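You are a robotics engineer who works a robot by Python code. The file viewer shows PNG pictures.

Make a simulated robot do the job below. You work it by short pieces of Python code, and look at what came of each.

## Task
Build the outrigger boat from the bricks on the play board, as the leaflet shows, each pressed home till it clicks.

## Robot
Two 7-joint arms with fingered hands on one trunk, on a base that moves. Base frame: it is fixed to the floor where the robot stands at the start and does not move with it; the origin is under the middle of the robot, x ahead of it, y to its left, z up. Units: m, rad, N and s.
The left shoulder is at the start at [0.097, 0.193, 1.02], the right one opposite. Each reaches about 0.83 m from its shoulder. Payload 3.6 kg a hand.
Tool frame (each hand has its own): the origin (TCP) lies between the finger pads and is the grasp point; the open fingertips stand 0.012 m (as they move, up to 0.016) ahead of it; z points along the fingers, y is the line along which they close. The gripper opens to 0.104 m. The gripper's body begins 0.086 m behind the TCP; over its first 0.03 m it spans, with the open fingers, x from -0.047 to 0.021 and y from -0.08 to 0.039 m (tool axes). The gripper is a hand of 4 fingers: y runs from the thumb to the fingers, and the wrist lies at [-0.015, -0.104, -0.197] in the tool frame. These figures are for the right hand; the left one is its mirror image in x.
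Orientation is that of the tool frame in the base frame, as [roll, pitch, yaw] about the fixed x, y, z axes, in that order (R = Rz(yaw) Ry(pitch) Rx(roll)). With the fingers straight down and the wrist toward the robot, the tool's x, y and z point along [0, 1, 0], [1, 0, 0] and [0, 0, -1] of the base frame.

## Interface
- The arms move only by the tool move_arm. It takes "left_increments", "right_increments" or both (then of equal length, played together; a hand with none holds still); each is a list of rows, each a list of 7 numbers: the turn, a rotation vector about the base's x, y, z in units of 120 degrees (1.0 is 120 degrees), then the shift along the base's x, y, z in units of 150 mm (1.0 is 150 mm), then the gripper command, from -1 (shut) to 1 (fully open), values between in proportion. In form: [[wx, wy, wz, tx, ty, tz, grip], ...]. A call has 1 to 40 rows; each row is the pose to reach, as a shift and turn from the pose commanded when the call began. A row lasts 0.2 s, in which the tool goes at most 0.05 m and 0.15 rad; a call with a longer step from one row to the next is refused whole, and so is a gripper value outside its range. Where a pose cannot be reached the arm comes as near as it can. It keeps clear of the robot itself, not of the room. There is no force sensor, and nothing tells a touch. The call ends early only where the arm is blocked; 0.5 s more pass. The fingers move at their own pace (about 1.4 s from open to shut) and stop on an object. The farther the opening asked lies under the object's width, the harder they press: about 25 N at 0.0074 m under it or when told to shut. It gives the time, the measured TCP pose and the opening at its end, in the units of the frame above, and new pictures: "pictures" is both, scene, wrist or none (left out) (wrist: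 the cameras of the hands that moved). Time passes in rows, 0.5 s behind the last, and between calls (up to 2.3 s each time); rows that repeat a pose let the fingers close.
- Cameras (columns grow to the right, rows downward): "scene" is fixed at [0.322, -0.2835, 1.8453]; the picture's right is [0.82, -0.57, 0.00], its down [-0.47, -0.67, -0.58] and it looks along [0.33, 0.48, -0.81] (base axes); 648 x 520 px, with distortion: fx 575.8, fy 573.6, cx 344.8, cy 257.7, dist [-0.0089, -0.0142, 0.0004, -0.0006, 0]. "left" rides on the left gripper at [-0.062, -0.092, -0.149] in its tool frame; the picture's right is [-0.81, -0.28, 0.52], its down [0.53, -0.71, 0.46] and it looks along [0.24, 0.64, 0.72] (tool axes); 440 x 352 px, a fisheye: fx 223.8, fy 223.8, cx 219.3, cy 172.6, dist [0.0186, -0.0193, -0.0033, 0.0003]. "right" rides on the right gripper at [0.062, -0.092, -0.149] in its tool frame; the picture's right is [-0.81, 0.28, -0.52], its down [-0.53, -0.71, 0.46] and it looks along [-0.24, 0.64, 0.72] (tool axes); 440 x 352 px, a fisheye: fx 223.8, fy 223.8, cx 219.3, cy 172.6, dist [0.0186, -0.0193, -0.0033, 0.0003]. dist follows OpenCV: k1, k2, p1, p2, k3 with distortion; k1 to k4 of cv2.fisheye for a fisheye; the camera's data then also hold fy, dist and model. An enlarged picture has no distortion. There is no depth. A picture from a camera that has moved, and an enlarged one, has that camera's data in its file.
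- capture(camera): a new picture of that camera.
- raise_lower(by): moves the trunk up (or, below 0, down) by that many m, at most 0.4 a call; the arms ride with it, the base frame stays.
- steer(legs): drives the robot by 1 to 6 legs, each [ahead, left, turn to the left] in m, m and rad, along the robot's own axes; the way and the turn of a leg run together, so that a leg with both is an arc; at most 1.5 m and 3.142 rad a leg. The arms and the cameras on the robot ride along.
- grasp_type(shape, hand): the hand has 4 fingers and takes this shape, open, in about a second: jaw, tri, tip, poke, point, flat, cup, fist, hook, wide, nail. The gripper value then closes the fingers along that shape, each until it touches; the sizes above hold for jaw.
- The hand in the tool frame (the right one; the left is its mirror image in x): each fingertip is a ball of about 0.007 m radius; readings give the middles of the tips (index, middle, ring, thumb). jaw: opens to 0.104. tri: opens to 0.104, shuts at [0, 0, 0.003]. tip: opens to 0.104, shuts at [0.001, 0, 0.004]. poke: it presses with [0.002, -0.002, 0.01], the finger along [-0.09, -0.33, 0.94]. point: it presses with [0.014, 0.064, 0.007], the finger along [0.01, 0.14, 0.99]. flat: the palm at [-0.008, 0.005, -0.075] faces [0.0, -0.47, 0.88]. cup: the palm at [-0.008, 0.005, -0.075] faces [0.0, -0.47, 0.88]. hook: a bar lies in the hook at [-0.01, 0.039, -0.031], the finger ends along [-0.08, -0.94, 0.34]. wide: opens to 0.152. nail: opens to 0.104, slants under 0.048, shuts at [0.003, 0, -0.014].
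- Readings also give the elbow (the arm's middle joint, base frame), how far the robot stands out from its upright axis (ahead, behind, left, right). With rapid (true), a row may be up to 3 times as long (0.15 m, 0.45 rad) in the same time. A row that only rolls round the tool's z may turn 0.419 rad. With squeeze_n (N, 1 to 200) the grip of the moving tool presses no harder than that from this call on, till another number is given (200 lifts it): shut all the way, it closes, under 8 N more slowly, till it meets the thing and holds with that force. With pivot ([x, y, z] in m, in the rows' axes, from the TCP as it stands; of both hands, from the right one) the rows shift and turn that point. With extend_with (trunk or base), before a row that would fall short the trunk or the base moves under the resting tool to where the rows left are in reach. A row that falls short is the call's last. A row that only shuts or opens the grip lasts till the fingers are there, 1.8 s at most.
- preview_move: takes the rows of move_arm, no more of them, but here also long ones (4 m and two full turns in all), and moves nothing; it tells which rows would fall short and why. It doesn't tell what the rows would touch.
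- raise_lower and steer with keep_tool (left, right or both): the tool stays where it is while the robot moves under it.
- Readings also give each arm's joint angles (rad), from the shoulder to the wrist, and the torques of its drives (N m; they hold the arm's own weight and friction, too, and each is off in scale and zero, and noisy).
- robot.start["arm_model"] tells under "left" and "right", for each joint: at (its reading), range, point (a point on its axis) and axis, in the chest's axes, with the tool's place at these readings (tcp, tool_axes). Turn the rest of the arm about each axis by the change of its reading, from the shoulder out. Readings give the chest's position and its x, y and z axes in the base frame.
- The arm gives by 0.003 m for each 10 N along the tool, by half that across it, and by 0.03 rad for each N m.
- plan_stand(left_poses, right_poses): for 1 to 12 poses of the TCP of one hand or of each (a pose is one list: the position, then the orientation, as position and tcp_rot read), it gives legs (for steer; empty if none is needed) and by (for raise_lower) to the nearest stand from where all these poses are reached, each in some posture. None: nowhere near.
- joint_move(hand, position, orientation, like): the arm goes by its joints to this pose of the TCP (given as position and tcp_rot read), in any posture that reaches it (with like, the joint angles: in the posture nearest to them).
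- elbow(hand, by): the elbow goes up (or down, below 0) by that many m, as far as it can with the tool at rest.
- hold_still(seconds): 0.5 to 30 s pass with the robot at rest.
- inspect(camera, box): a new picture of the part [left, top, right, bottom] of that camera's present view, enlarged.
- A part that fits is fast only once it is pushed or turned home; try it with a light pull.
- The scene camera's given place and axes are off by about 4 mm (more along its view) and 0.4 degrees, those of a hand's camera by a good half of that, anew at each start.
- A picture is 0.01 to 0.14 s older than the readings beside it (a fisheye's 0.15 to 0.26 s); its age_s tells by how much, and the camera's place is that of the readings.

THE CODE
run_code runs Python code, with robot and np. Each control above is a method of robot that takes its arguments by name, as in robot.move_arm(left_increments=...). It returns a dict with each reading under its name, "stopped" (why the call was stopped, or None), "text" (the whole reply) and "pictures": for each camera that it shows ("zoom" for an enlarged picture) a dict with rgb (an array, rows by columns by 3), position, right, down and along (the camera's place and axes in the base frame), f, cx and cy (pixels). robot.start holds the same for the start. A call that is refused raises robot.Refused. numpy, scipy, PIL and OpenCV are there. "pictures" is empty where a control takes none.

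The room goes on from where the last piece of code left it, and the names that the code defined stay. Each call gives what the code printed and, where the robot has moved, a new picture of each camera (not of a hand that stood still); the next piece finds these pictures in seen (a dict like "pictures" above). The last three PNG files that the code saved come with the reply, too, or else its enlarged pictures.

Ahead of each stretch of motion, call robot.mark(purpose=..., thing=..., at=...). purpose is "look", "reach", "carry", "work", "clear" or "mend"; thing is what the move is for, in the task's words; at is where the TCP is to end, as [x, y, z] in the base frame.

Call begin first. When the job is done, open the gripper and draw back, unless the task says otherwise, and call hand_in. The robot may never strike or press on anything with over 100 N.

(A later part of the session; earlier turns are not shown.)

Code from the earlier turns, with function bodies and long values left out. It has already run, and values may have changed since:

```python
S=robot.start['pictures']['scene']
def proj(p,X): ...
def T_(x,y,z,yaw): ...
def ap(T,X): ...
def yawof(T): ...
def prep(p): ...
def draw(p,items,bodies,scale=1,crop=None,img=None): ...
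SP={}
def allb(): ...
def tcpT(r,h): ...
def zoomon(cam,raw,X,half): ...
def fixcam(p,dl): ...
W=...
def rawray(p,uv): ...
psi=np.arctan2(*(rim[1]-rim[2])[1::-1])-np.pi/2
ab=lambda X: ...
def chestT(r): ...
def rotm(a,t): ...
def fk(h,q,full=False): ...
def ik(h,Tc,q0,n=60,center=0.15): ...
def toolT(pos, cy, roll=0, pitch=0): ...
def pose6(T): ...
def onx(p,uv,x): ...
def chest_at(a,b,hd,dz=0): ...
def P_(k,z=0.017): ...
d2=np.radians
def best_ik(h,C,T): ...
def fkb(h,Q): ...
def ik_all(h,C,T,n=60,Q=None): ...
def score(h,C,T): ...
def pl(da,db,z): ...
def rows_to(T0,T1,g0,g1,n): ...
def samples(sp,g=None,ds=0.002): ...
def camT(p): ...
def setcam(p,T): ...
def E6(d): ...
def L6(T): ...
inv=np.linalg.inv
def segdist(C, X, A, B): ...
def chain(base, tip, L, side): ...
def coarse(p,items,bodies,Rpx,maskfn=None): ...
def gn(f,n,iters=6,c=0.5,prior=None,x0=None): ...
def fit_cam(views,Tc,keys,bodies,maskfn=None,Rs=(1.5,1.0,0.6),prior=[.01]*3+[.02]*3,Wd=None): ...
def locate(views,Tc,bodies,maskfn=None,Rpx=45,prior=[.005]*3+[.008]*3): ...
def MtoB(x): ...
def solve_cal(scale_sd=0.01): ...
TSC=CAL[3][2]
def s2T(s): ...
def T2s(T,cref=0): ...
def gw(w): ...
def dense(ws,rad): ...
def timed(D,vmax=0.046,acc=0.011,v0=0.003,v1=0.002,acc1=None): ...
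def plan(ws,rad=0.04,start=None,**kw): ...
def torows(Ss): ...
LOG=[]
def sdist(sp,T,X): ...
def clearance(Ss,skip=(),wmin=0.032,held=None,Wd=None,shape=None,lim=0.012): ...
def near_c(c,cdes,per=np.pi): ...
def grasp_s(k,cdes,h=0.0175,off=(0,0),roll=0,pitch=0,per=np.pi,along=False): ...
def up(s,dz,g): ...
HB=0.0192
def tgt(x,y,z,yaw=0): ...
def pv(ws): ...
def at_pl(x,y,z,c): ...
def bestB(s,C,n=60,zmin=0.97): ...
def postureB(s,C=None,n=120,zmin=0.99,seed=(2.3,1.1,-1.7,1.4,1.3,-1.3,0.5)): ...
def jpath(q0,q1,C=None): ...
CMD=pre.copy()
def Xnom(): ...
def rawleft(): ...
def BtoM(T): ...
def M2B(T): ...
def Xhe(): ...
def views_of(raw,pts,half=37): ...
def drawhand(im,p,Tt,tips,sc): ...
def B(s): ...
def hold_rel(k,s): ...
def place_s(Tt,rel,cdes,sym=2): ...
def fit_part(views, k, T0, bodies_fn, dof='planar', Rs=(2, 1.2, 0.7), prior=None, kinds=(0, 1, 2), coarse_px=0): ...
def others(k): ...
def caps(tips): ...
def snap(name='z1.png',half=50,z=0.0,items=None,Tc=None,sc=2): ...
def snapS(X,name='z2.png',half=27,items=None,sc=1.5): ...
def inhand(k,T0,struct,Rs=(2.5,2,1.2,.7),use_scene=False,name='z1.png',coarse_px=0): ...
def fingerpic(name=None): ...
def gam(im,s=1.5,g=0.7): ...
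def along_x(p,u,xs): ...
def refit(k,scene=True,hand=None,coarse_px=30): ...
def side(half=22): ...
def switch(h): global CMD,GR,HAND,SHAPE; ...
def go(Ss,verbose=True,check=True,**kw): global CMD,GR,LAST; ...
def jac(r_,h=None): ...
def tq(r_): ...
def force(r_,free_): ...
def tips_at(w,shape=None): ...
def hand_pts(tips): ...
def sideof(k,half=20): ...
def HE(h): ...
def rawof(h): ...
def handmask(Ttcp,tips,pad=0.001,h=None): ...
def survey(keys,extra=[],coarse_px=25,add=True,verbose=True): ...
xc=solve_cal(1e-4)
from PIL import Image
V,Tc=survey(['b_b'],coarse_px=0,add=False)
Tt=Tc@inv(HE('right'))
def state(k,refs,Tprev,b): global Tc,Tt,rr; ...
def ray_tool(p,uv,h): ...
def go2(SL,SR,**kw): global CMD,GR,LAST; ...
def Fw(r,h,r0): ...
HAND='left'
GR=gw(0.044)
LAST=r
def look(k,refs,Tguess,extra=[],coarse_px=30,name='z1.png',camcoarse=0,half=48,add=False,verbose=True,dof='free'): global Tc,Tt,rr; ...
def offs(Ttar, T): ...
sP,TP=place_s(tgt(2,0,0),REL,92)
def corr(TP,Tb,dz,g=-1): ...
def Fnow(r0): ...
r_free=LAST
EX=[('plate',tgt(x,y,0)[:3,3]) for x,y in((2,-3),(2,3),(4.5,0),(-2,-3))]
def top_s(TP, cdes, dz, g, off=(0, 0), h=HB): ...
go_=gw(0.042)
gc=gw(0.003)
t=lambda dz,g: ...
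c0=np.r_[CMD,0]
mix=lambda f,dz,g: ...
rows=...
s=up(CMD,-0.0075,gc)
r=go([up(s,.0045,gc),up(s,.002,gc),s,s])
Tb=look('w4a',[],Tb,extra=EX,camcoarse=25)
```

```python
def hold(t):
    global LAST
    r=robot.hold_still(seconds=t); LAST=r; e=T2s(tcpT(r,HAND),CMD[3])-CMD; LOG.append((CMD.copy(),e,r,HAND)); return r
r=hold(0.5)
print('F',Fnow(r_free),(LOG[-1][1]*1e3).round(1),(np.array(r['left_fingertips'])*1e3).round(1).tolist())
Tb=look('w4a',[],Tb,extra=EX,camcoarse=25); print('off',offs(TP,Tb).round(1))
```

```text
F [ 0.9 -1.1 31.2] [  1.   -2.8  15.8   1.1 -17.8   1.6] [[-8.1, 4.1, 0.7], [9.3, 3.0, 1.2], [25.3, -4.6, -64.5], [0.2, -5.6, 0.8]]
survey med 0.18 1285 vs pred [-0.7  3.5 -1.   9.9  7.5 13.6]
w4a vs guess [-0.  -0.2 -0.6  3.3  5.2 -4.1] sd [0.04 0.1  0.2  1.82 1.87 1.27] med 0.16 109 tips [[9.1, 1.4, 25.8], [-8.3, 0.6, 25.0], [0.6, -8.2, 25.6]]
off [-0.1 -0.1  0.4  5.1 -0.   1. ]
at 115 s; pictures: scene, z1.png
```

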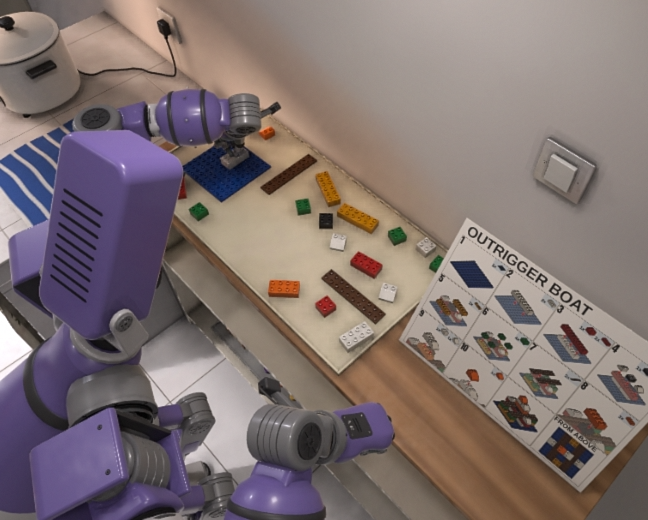

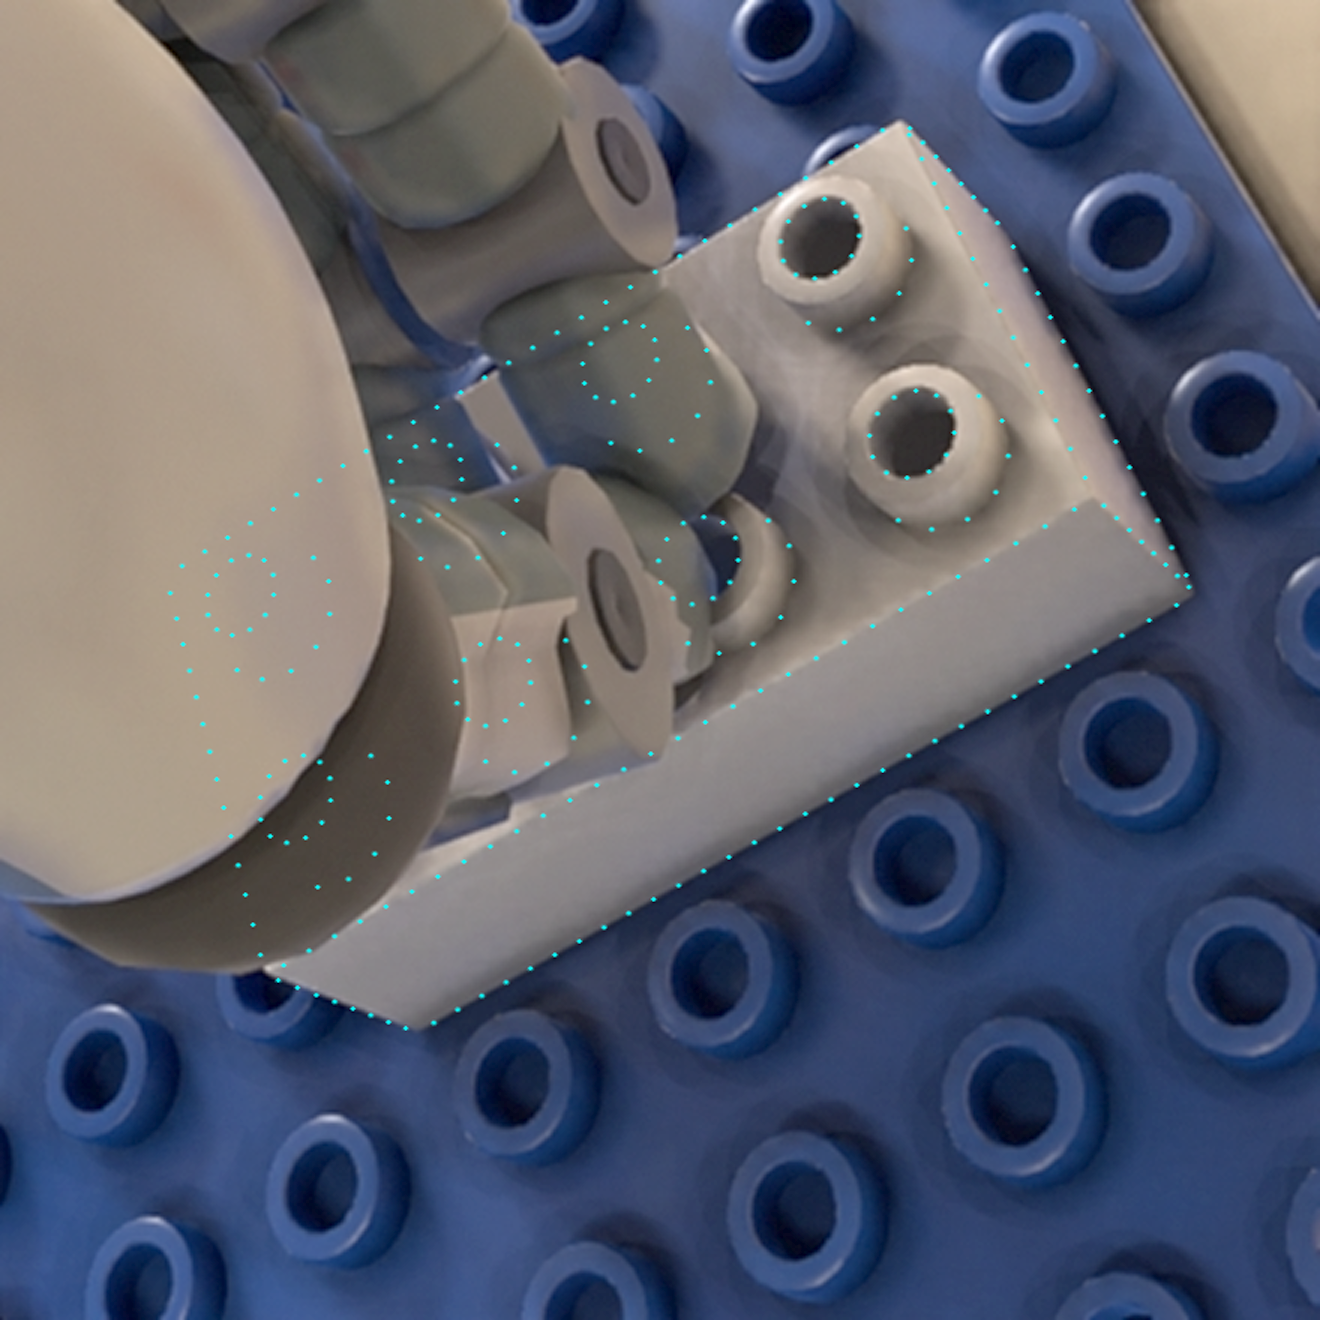

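```python
W['w4a']=TP.copy()
g=B(grasp_s('w4a',92,0.0155))
print((g-CMD)*1e3)
rows=[t(-.012,gc),t(-.002,gc),t(.005,gc),t(.006,gw(.03)),t(.005,gw(.044)),up(g,.016,gw(.044)),up(g,.007,gw(.044)),up(g,0.001,gw(.044)),up(g,0,gw(.044))]
robot.mark(purpose='reach',thing='white 2x4 brick',at=[float(v) for v in g[:3]])
r=go(rows); r_free=LAST
Tb=look('w4a',[],TP,extra=EX,camcoarse=25); print('off',offs(TP,Tb).round(1))
```

```text
[1.75662358e-03 6.62188775e-04 4.19989641e+00 0.00000000e+00
 0.00000000e+00 0.00000000e+00]
n 9 err [ -1.   -0.4  14.1   5.1  -9.8 -31.6] w 0.0477 stop None q [2.36, 1.37, -1.72, 1.67, 1.04, -1.97, 2.15] el z 1.0353
Traceback (most recent call last):
  File "code60", line 19, in survey
    if coarse_px: Tc,_=locate(V,Tc,bodies,mk,coarse_px,prior=[.002]*3+[.003]*3)
                       ~~~~~~^^^^^^^^^^^^^^^^^^^^^^^^^^^^^^^^^^^^^^^^^^^^^^^^^^
  File "code18", line 13, in locate
    x,_,r=gn(f,6,3,c=50,prior=prior); x,_,r=gn(f,6,6,c=2,prior=prior,x0=x)
          ~~^^^^^^^^^^^^^^^^^^^^^^^^
  File "code17", line 58, in gn
    r,w=f(x); J=np.array([(f(x+1e-6*e)[0]-r)/1e-6 for e in np.eye(n)]).T
        ~^^^
  File "code18", line 12, in f
    T=Tc@E6(x); r=np.concatenate([proj(setcam(p,T),X)[0]-u for p,X,u in obs]); return r,np.full(len(r),0.4)
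                  ~~~~~~~~~~~~~~^^^^^^^^^^^^^^^^^^^^^^^^^^^^^^^^^^^^^^^^^^^^^
ValueError: need at least one array to concatenate
at 117 s; pictures: scene, left, 561_zoom.png, 562_zoom.png, 563_zoom.png
```

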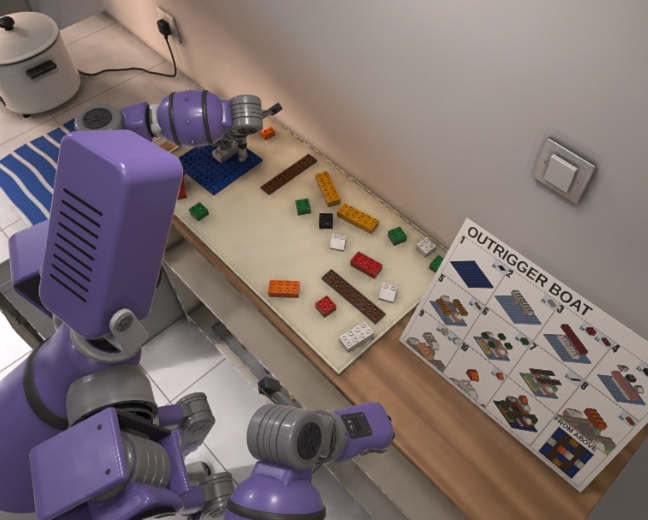

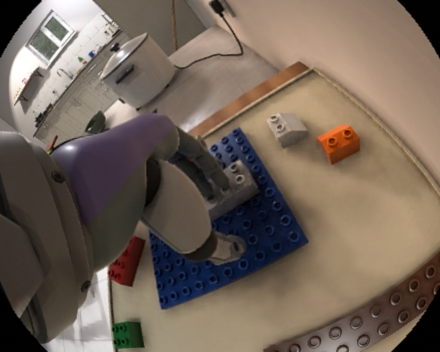

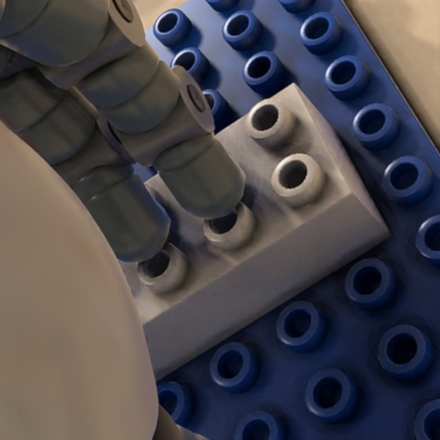

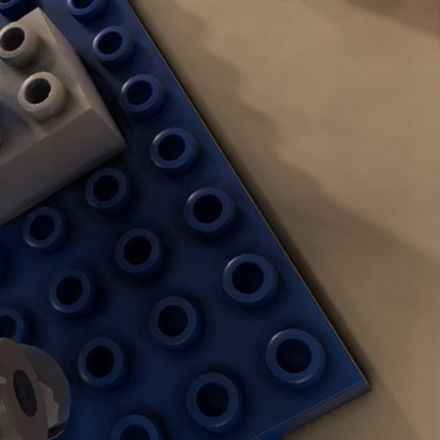

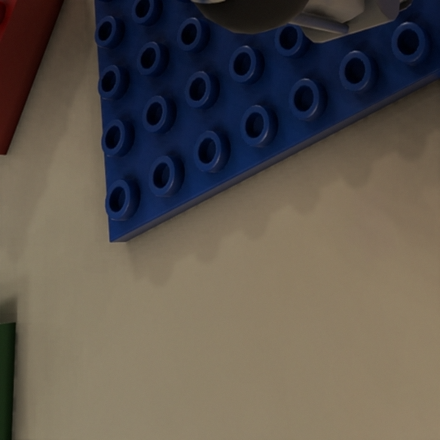

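```python
print(LAST['left_fingertips'],LAST['clock'])
s=up(CMD,0.028,gw(.044))
robot.mark(purpose='mend',thing='blue plate',at=[float(v) for v in s[:3]])
r=go([up(CMD,.008,GR),up(CMD,.018,GR),up(CMD,.025,GR),s,s])
rr=rawof('left'); Tc0=BtoM(camT(rr)@E6(xc[7:13])); mk=handmask(Tc0@inv(HE('left')),LAST['left_fingertips'],0.002)
Wp_old=W['plate'].copy()
best=[]
ps=setcam(zoomon('scene',S,W['plate'][:3,3],70),TSC)
im=draw(ps,[(SP['plate'],Wp_old@T_(0,0.022,0,0)),(SP['w4a'],Wp_old@T_(0,0.022,0,0)@inv(Wp_old)@TP)],[],2); Image.fromarray(gam(im)).save('z2.png')
pl_=setcam(zoomon('left',rr,W['plate'][:3,3],120),Tc0)
im=draw(pl_,[(SP['plate'],Wp_old@T_(0,0.022,0,0)),(SP['w4a'],Wp_old@T_(0,0.022,0,0)@inv(Wp_old)@TP)],[],2); Image.fromarray(gam(im)).save('z1.png')
```

```text
[[-0.009, 0.0306, 0.0039], [0.0094, 0.0306, 0.0034], [0.025, -0.0068, -0.0563], [0.0001, -0.0301, 0.003]] 117.2
n 5 err [ 1.7  0.   0.4  2.1  2.2 -2.6] w 0.0438 stop None q [2.38, 1.38, -1.69, 1.66, 1.06, -2.0, 2.11] el z 1.0379
at 119 s; pictures: scene, left, z2.png, z1.png
```

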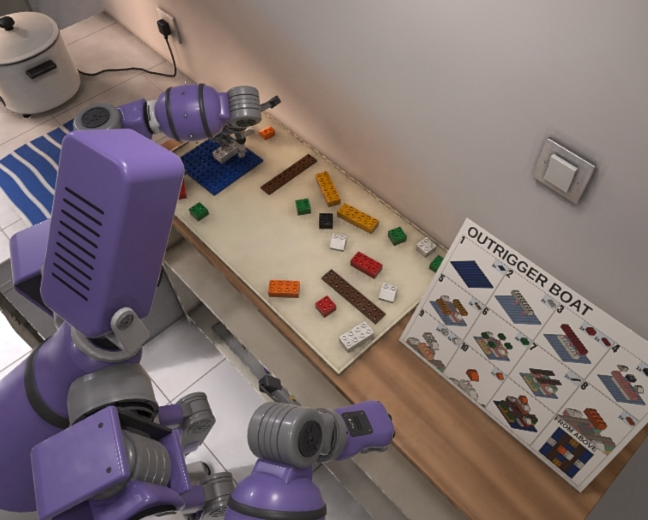

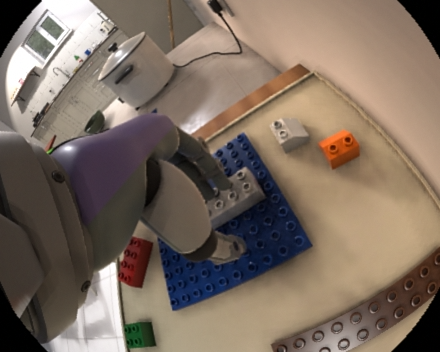

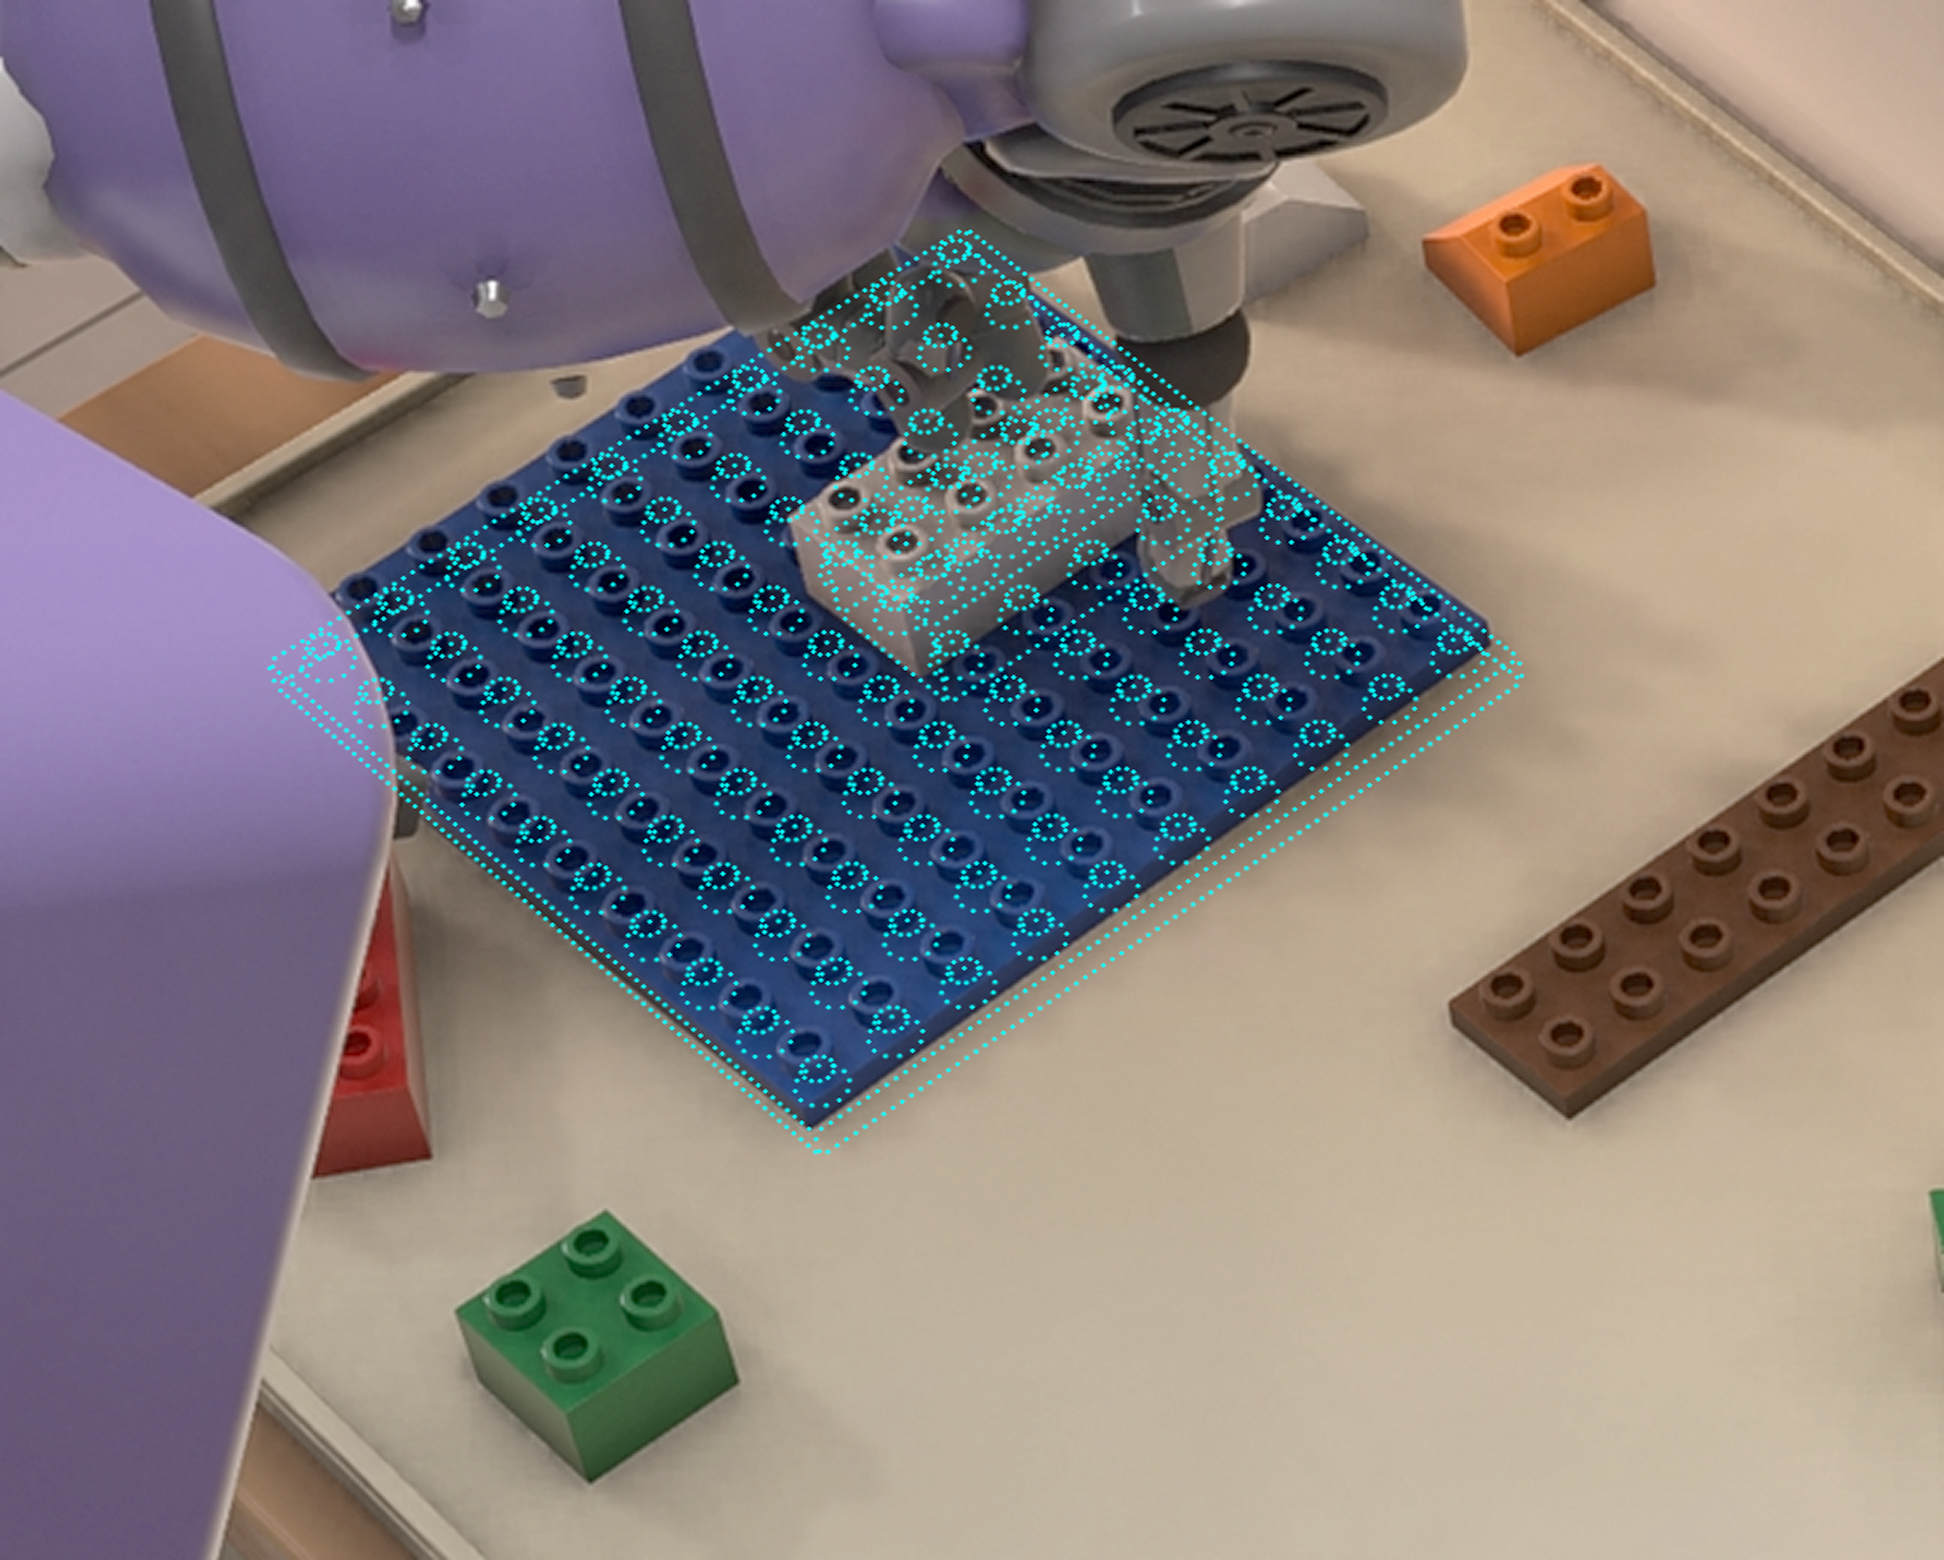

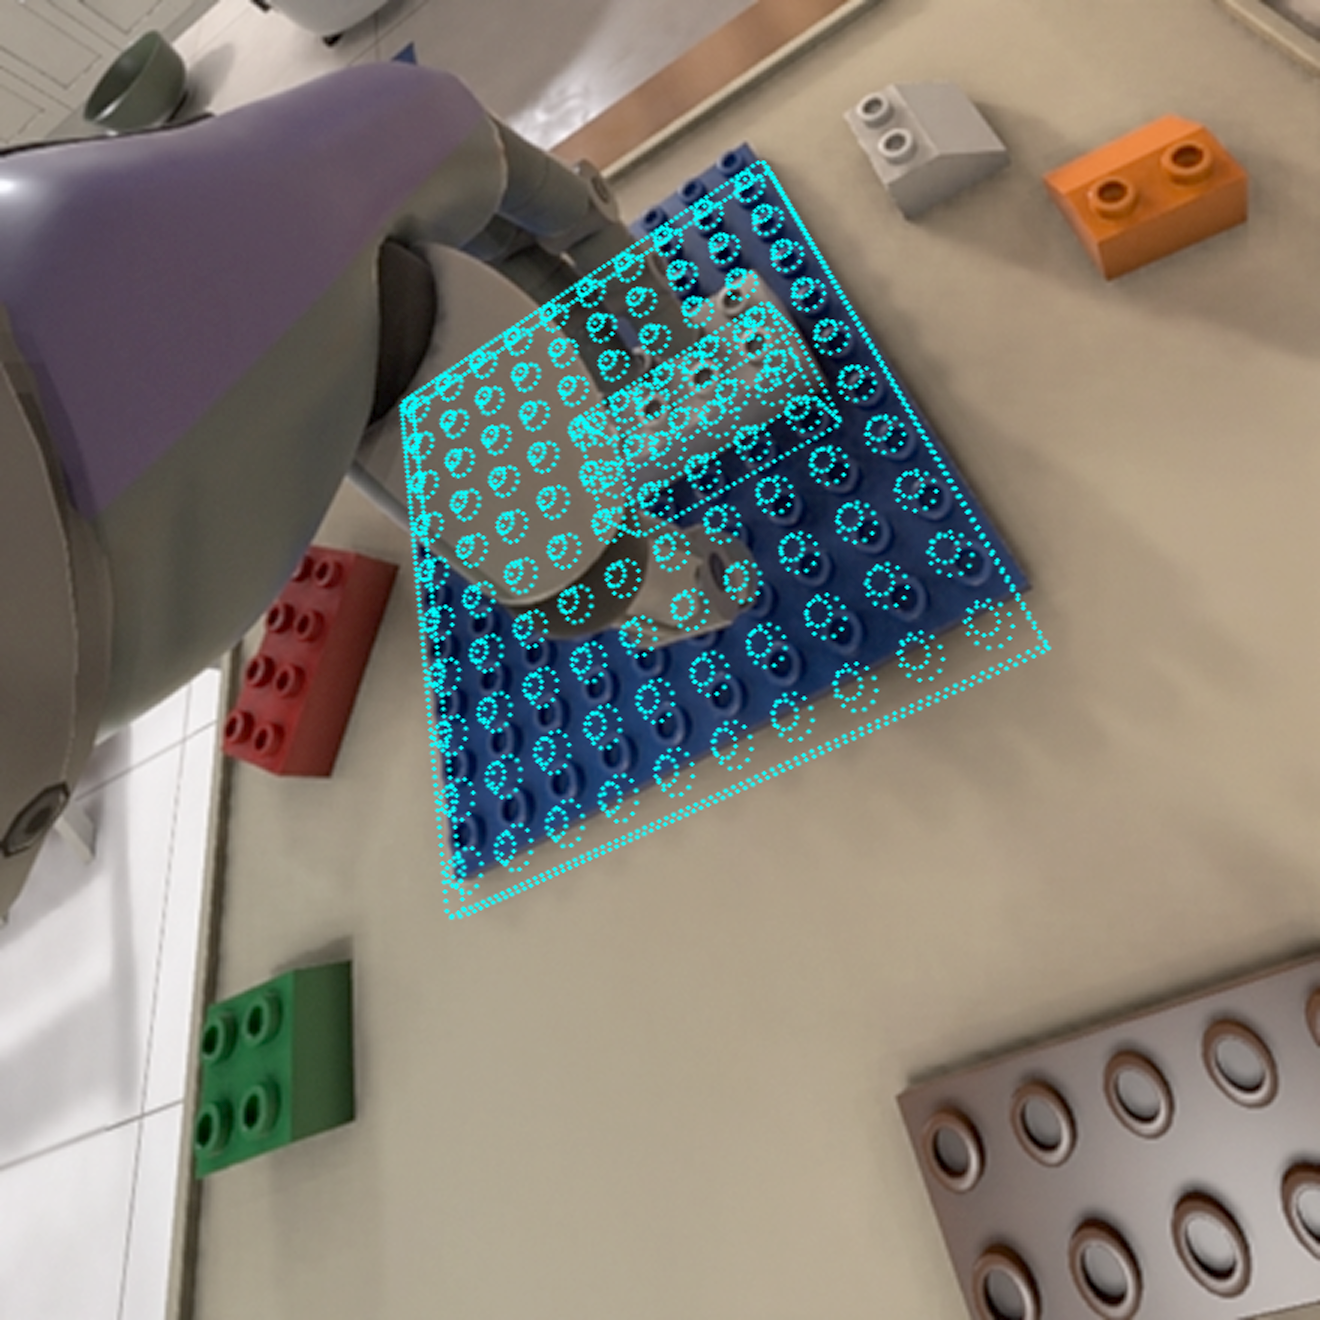

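```python
STR={'w4a':inv(Wp_old)@TP}
def set_plate(T):
    W['plate']=T.copy()
    for k,R_ in STR.items(): W[k]=T@R_
def solve_plate(pts,p):
    def f(x):
        T=Wp_old@T_(x[0],x[1],0,x[2]); r=np.concatenate([proj(p,ap(T,X))[0]-u for X,u in pts]); return r,np.ones(len(r))
    x,_,r=gn(f,3,5,c=50); return x,r
sc=1944/ps['rgb'].shape[1]
x,r_=solve_plate([([-.0797,-.0797,0],np.array([812,1128])/sc),([.0797,-.0797,0],np.array([1489,643])/sc)],ps); print(x,r_)
set_plate(Wp_old@T_(x[0],x[1],0,x[2]))
def refit_plate(refs,scene=True,verbose=True,pts=((-3,-3),(3,-3),(-3,3),(3,3))):
    global Tc,Tt,rr
    V,Tc=survey(refs,coarse_px=25,add=False,verbose=verbose); Tt=Tc@inv(HE(HAND)); mk=handmask(Tt,LAST[HAND+'_fingertips'],0.002); rr=rawof(HAND)
    vs=[(setcam(zoomon(HAND,rr,tgt(x,y,0)[:3,3],45),Tc),mk) for x,y in pts]
    T0=W['plate'].copy()
    bf=lambda T:[(SP[j],W[j]) for j in W if j!='plate' and j not in STR]+[(SP['plate'],T)]+[(SP[j],T@STR[j]) for j in STR]
    T,sd,r_=fit_part(vs,'plate',T0,bf,dof='planar',Rs=(2.5,2,1.2,.7)); set_plate(T)
    if verbose: print('plate moved',(L6(inv(T0)@T)*1e3).round(1)[[0,1,5]],'med %.2f'%np.median(abs(r_)),len(r_),'ab',ab(T[:3,3]),np.degrees(yawof(T)-psi).round(2))
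refit_plate(['sA','sO','b_a','g_a','r4a'])
EXf=lambda L_:[('plate',tgt(x,y,0)[:3,3]) for x,y in L_]
Tb=look('w4a',[],W['w4a'],extra=EXf(((2,-3),(2,3),(4.5,0),(-2,-3)))); print('off',offs(W['w4a'],Tb).round(1))
```

```text
[-0.00032382  0.03044377  0.03528355] [-0.36831427  0.46364586  0.38612642 -0.53620736]
survey med 0.32 1016 vs pred [ 0.3  2.  -0.9  0.8 -3.4  0.9]
plate moved [ 0.3 -1.5 -5.1] med 0.22 828 ab [[0.7509 0.6291]] 3.52
survey med 0.57 1039 vs pred [ 1.8  0.   1.4 -5.5 -8.   6.5]
w4a vs guess [-0.4  2.5 -1.8  9.5  7.  -0.5] sd [0.05 0.16 0.2  3.27 2.26 1.46] med 0.32 112 tips [[10.4, -2.4, 40.0], [-9.1, -2.2, 39.4], [-1.2, -61.3, 41.2]]
off [-0.4  2.5 -1.8  9.5  7.  -0.5]
at 119 s; pictures: z1.png
```

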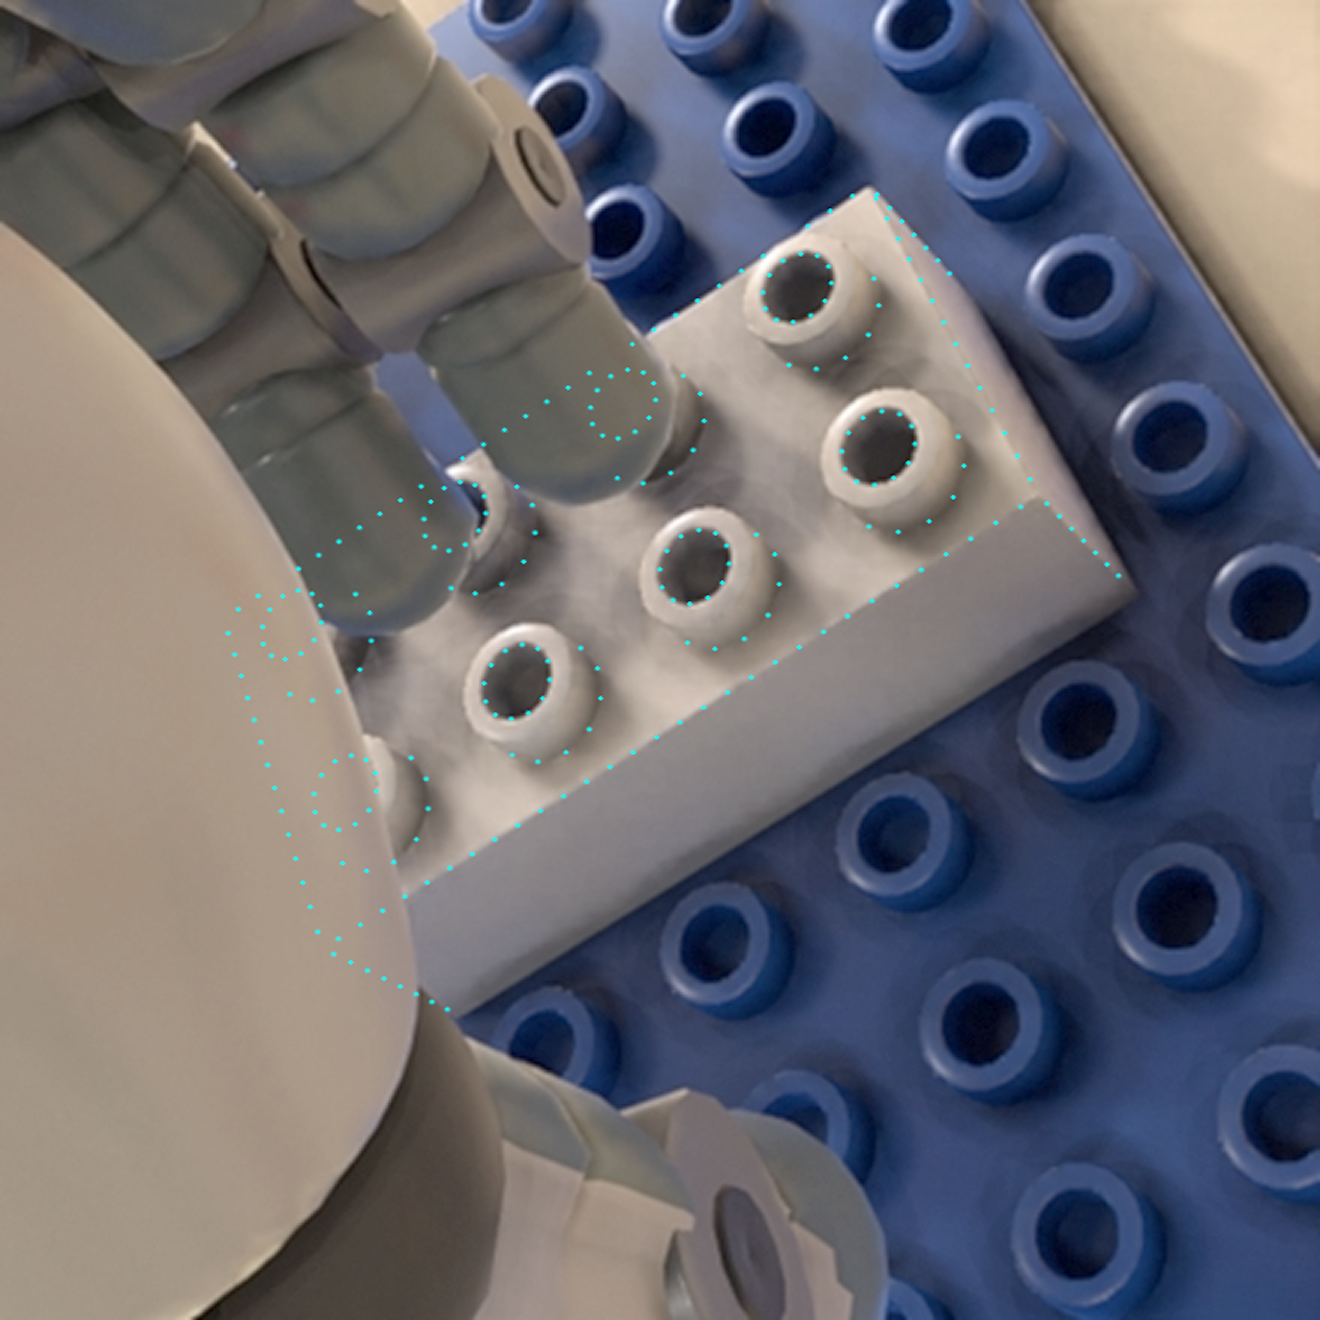

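```python
print(ab(Wp_old[:3,3]))
for i in range(2):
    Tb=look('w4a',[],T_(0,0,0.0008,0)@W['w4a'],extra=EXf(((2,-3),(2,3),(4.5,0),(-2,-3))),camcoarse=25,coarse_px=0); print('off',offs(W['w4a'],Tb).round(1))
V,Tc=survey([],EXf(((2,-3),(4.5,0),(-2,-3))),coarse_px=25,add=False)
Image.fromarray(gam(np.hstack([draw(setcam(v[0],Tc),[(SP['plate'],W['plate'])],allb(),1) for v in V]))).save('z2.png')
```

```text
[[0.7518 0.6002]]
survey med 0.17 1166 vs pred [ 0.2  2.1 -0.8  0.9 -2.8  1.2]
w4a vs guess [-0.1 -0.  -0.5  1.4 -2.1 -0.3] sd [0.04 0.12 0.19 1.64 1.78 1.16] med 0.21 155 tips [[10.2, -2.1, 39.2], [-9.3, -1.8, 38.7], [-1.5, -60.9, 39.7]]
off [-0.1 -0.   0.3  1.4 -2.1 -0.3]
survey med 0.18 1166 vs pred [ 0.2  2.1 -0.8  0.9 -2.9  1.2]
w4a vs guess [-0.1 -0.  -0.5  1.6 -2.  -0.2] sd [0.04 0.12 0.19 1.64 1.78 1.15] med 0.20 155 tips [[10.2, -2.1, 39.2], [-9.3, -1.8, 38.7], [-1.5, -60.9, 39.7]]
off [-0.1 -0.   0.3  1.6 -2.  -0.2]
survey med 0.15 962 vs pred [ 0.2  2.  -0.8  0.5 -2.7  1.3]
at 119 s; pictures: z1.png, z2.png
```

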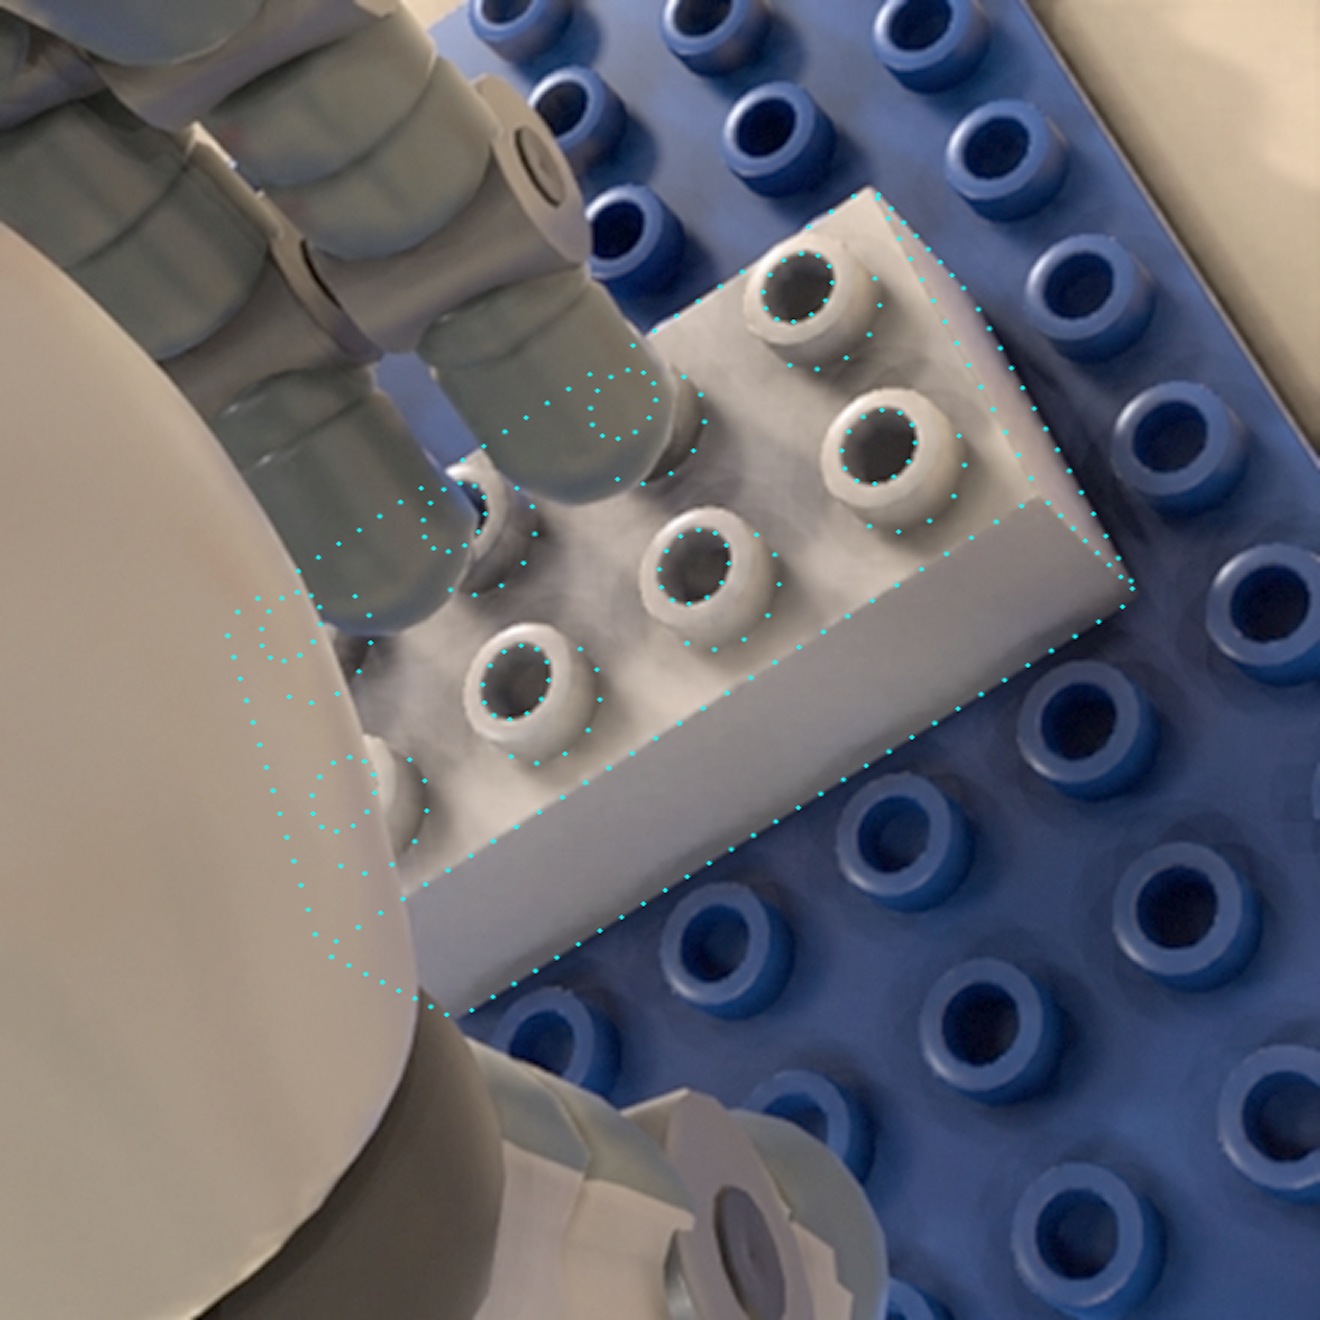

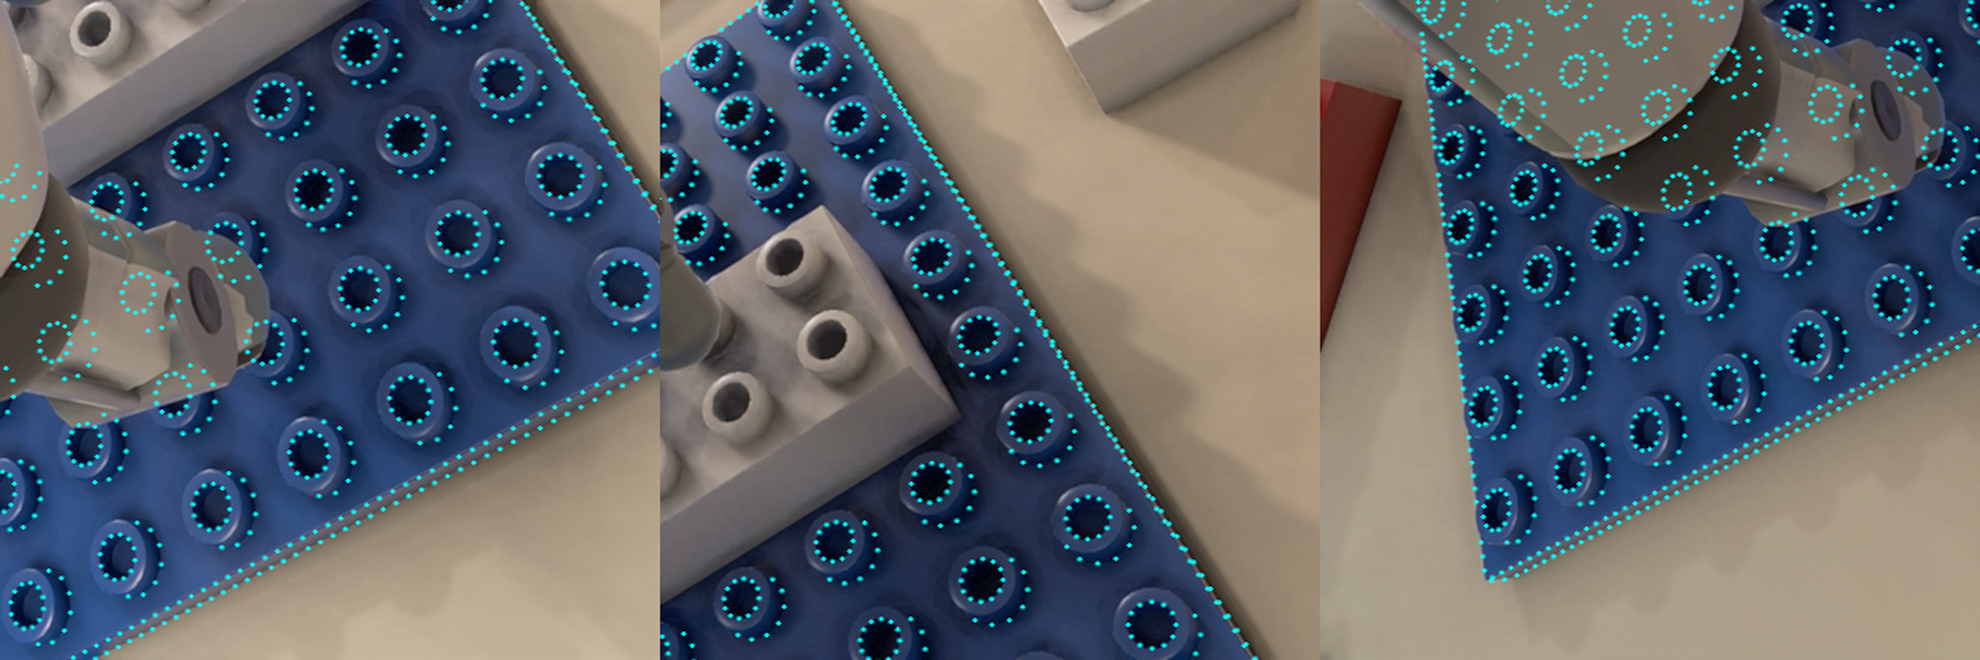

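```python
g=B(grasp_s('w4a',92,0.0150))
rows=plan([np.r_[g[:2],CMD[2]-0.002,g[3:],GR],up(g,0,GR)],0.008)
robot.mark(purpose='reach',thing='white 2x4 brick',at=[float(v) for v in g[:3]])
r=go(rows); r_free=LAST
EX=EXf(((2,-3),(2,3),(4.5,0),(-2,-3)))
Tb=look('w4a',[],T_(0,0,0.0008,0)@W['w4a'],extra=EX,camcoarse=25,coarse_px=0,name=None)
tp=ap(inv(Tb)@Tt,np.array(LAST['left_fingertips']))
assert abs(tp[0,1]+tp[3,1])<0.006 and tp[0,2]<0.015
robot.mark(purpose='work',thing='white 2x4 brick',at=[float(v) for v in g[:3]+[0,0,.008]])
r=go([up(g,0,-1)]*4,squeeze_n=5); print(r['clock'],'F',Fnow(r_free),(np.array(r['left_fingertips'])*1e3).round(1).tolist())
r=go([up(g,.004,-1),up(g,.008,-1),up(g,.008,-1)]); print(r['clock'],'F',Fnow(r_free),(np.array(r['left_fingertips'])*1e3).round(1).tolist())
ps=setcam(zoomon('scene',S,W['plate'][:3,3],60),TSC); Image.fromarray(gam(ps['rgb'])).save('z2.png')
```

```text
n 5 err [ 0.5  0.6  1.5 -1.2  0.2 -3.6] w 0.0439 stop None q [2.32, 1.42, -1.7, 1.62, 1.04, -1.91, 2.09] el z 1.0335
survey med 0.21 1090 vs pred [ 0.9  0.1 -1.9 -0.4  0.   0.6]
w4a vs guess [-0.   0.1 -0.7  1.3  0.2 -2. ] sd [0.03 0.07 0.11 1.4  1.47 1.09] med 0.24 158 tips [[10.3, 28.2, 13.1], [-9.2, 27.9, 12.5], [0.4, -31.0, 13.7]]
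n 4 err [ 0.7 -0.6  1.2 -1.2  2.2  1.6] w 0.0261 stop None q [2.32, 1.42, -1.7, 1.62, 1.04, -1.92, 2.09] el z 1.0335
121.5 F [ 0.3 -2.5  2.4] [[-8.7, 20.0, 3.7], [9.1, 24.6, 2.5], [25.1, -7.0, -60.0], [-0.1, -17.1, 3.2]]
n 3 err [ 0.8  1.2 -0.2 -1.2  2.2  0.6] w 0.0247 stop None q [2.33, 1.42, -1.68, 1.62, 1.04, -1.93, 2.08] el z 1.0324
122.5 F [ 0.  -1.  -3.4] [[-9.1, 19.1, 4.2], [8.8, 24.3, 2.5], [25.2, -4.7, -63.8], [-0.1, -17.1, 3.2]]
at 123 s; pictures: scene, left, z2.png
```

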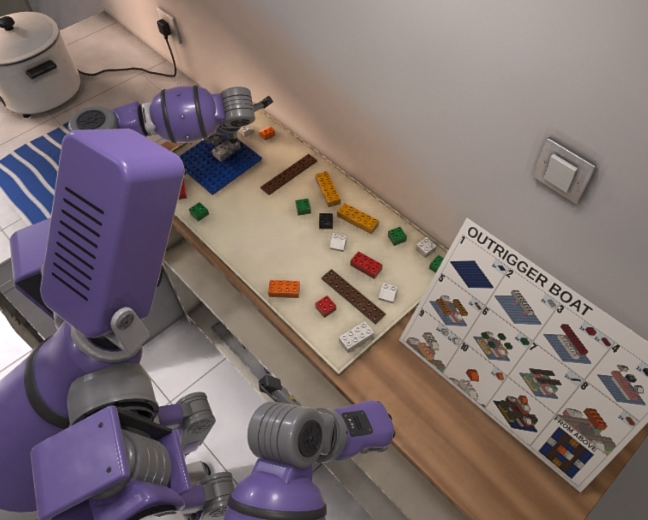

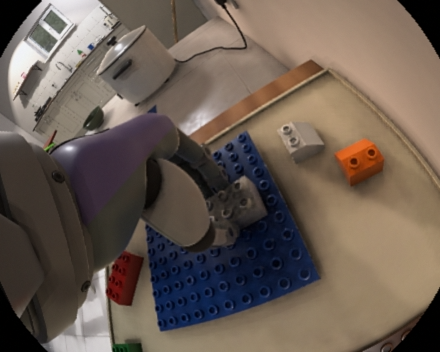

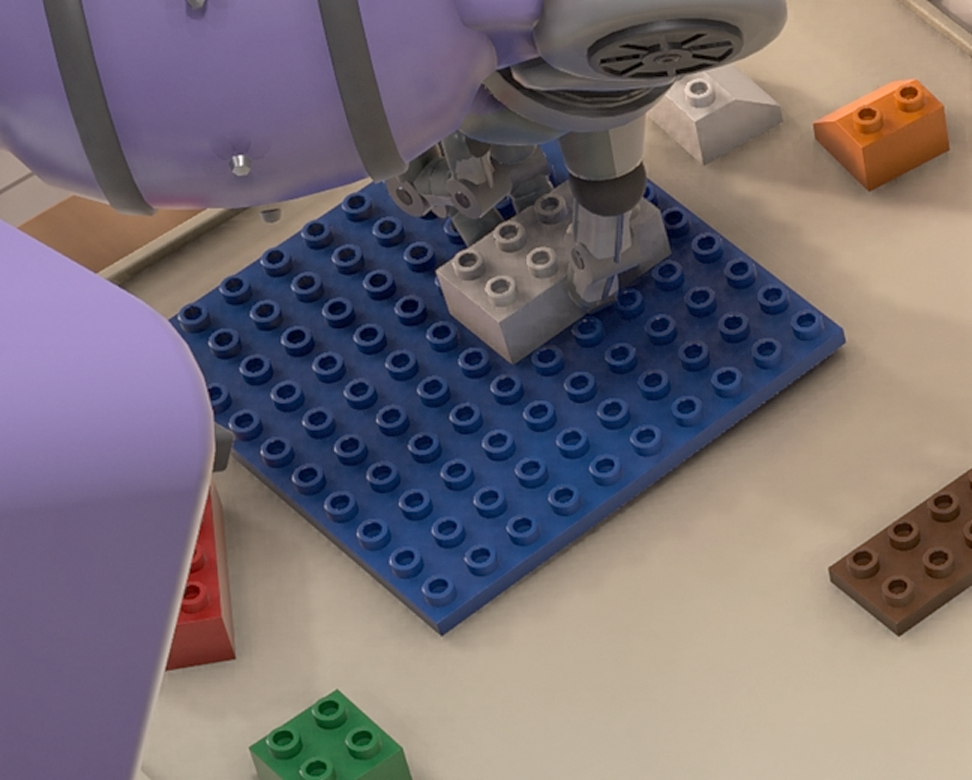

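```python
V,TcW=survey(['sA','sO','b_a','g_a','r4a'],coarse_px=25,add=False)
Tt=TcW@inv(HE(HAND)); mk=handmask(Tt,LAST[HAND+'_fingertips'],0.002); rr=rawof(HAND)
pw=setcam(zoomon(HAND,rr,W['w4a'][:3,3]+[0,0,.015],48),TcW)
T1,sd,r_=fit_part([(pw,mk)],'w4a',T_(0,0,.004,0)@W['w4a'],lambda T:[(SP['w4a'],T)],dof='free',Rs=(3,2,1.2,.7),coarse_px=30)
print('brick vs board',offs(W['w4a'],T1).round(1),np.median(abs(r_)))
P0=T1@inv(STR['w4a'])
vs=[(setcam(zoomon(HAND,rr,tgt(x,y,0)[:3,3],45),TcW),mk) for x,y in((-2,-3),(3,-3),(3,3))]
P1,sd,r_=fit_part(vs,'plate',P0,lambda T:[(SP['plate'],T),(SP['w4a'],T1)],dof='free',Rs=(2.5,2,1.2,.7))
print('plate vs board',offs(W['plate'],P1).round(1),np.median(abs(r_)),'brick vs plate',(L6(inv(P1@STR['w4a'])@T1)*1e3).round(1))
print('tips',(ap(inv(T1)@Tt,np.array(LAST[HAND+'_fingertips']))*1e3).round(1))
Image.fromarray(gam(draw(pw,[(SP['w4a'],T1),(SP['plate'],P1)],[(SP['plate'],P1),(SP['w4a'],T1)],2))).save('z1.png')
```

```text
survey med 0.47 908 vs pred [ 0.8  1.7  1.   2.  -1.6  0.9]
brick vs board [  0.2   1.6   5.5   2.1 -46.9 -34.2] 0.26086085730522957
plate vs board [  0.7   2.4   4.    0.1 -47.7 -30.5] 0.17321021663318575 brick vs plate [-0.1  0.2 -0.   1.9  0.9 -3.8]
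tips [[  8.7  17.1  11.6]
 [ -9.2  21.7  14.2]
 [-21.5  -7.7  81.2]
 [  0.9 -19.4  13. ]]
at 123 s; pictures: z1.png
```

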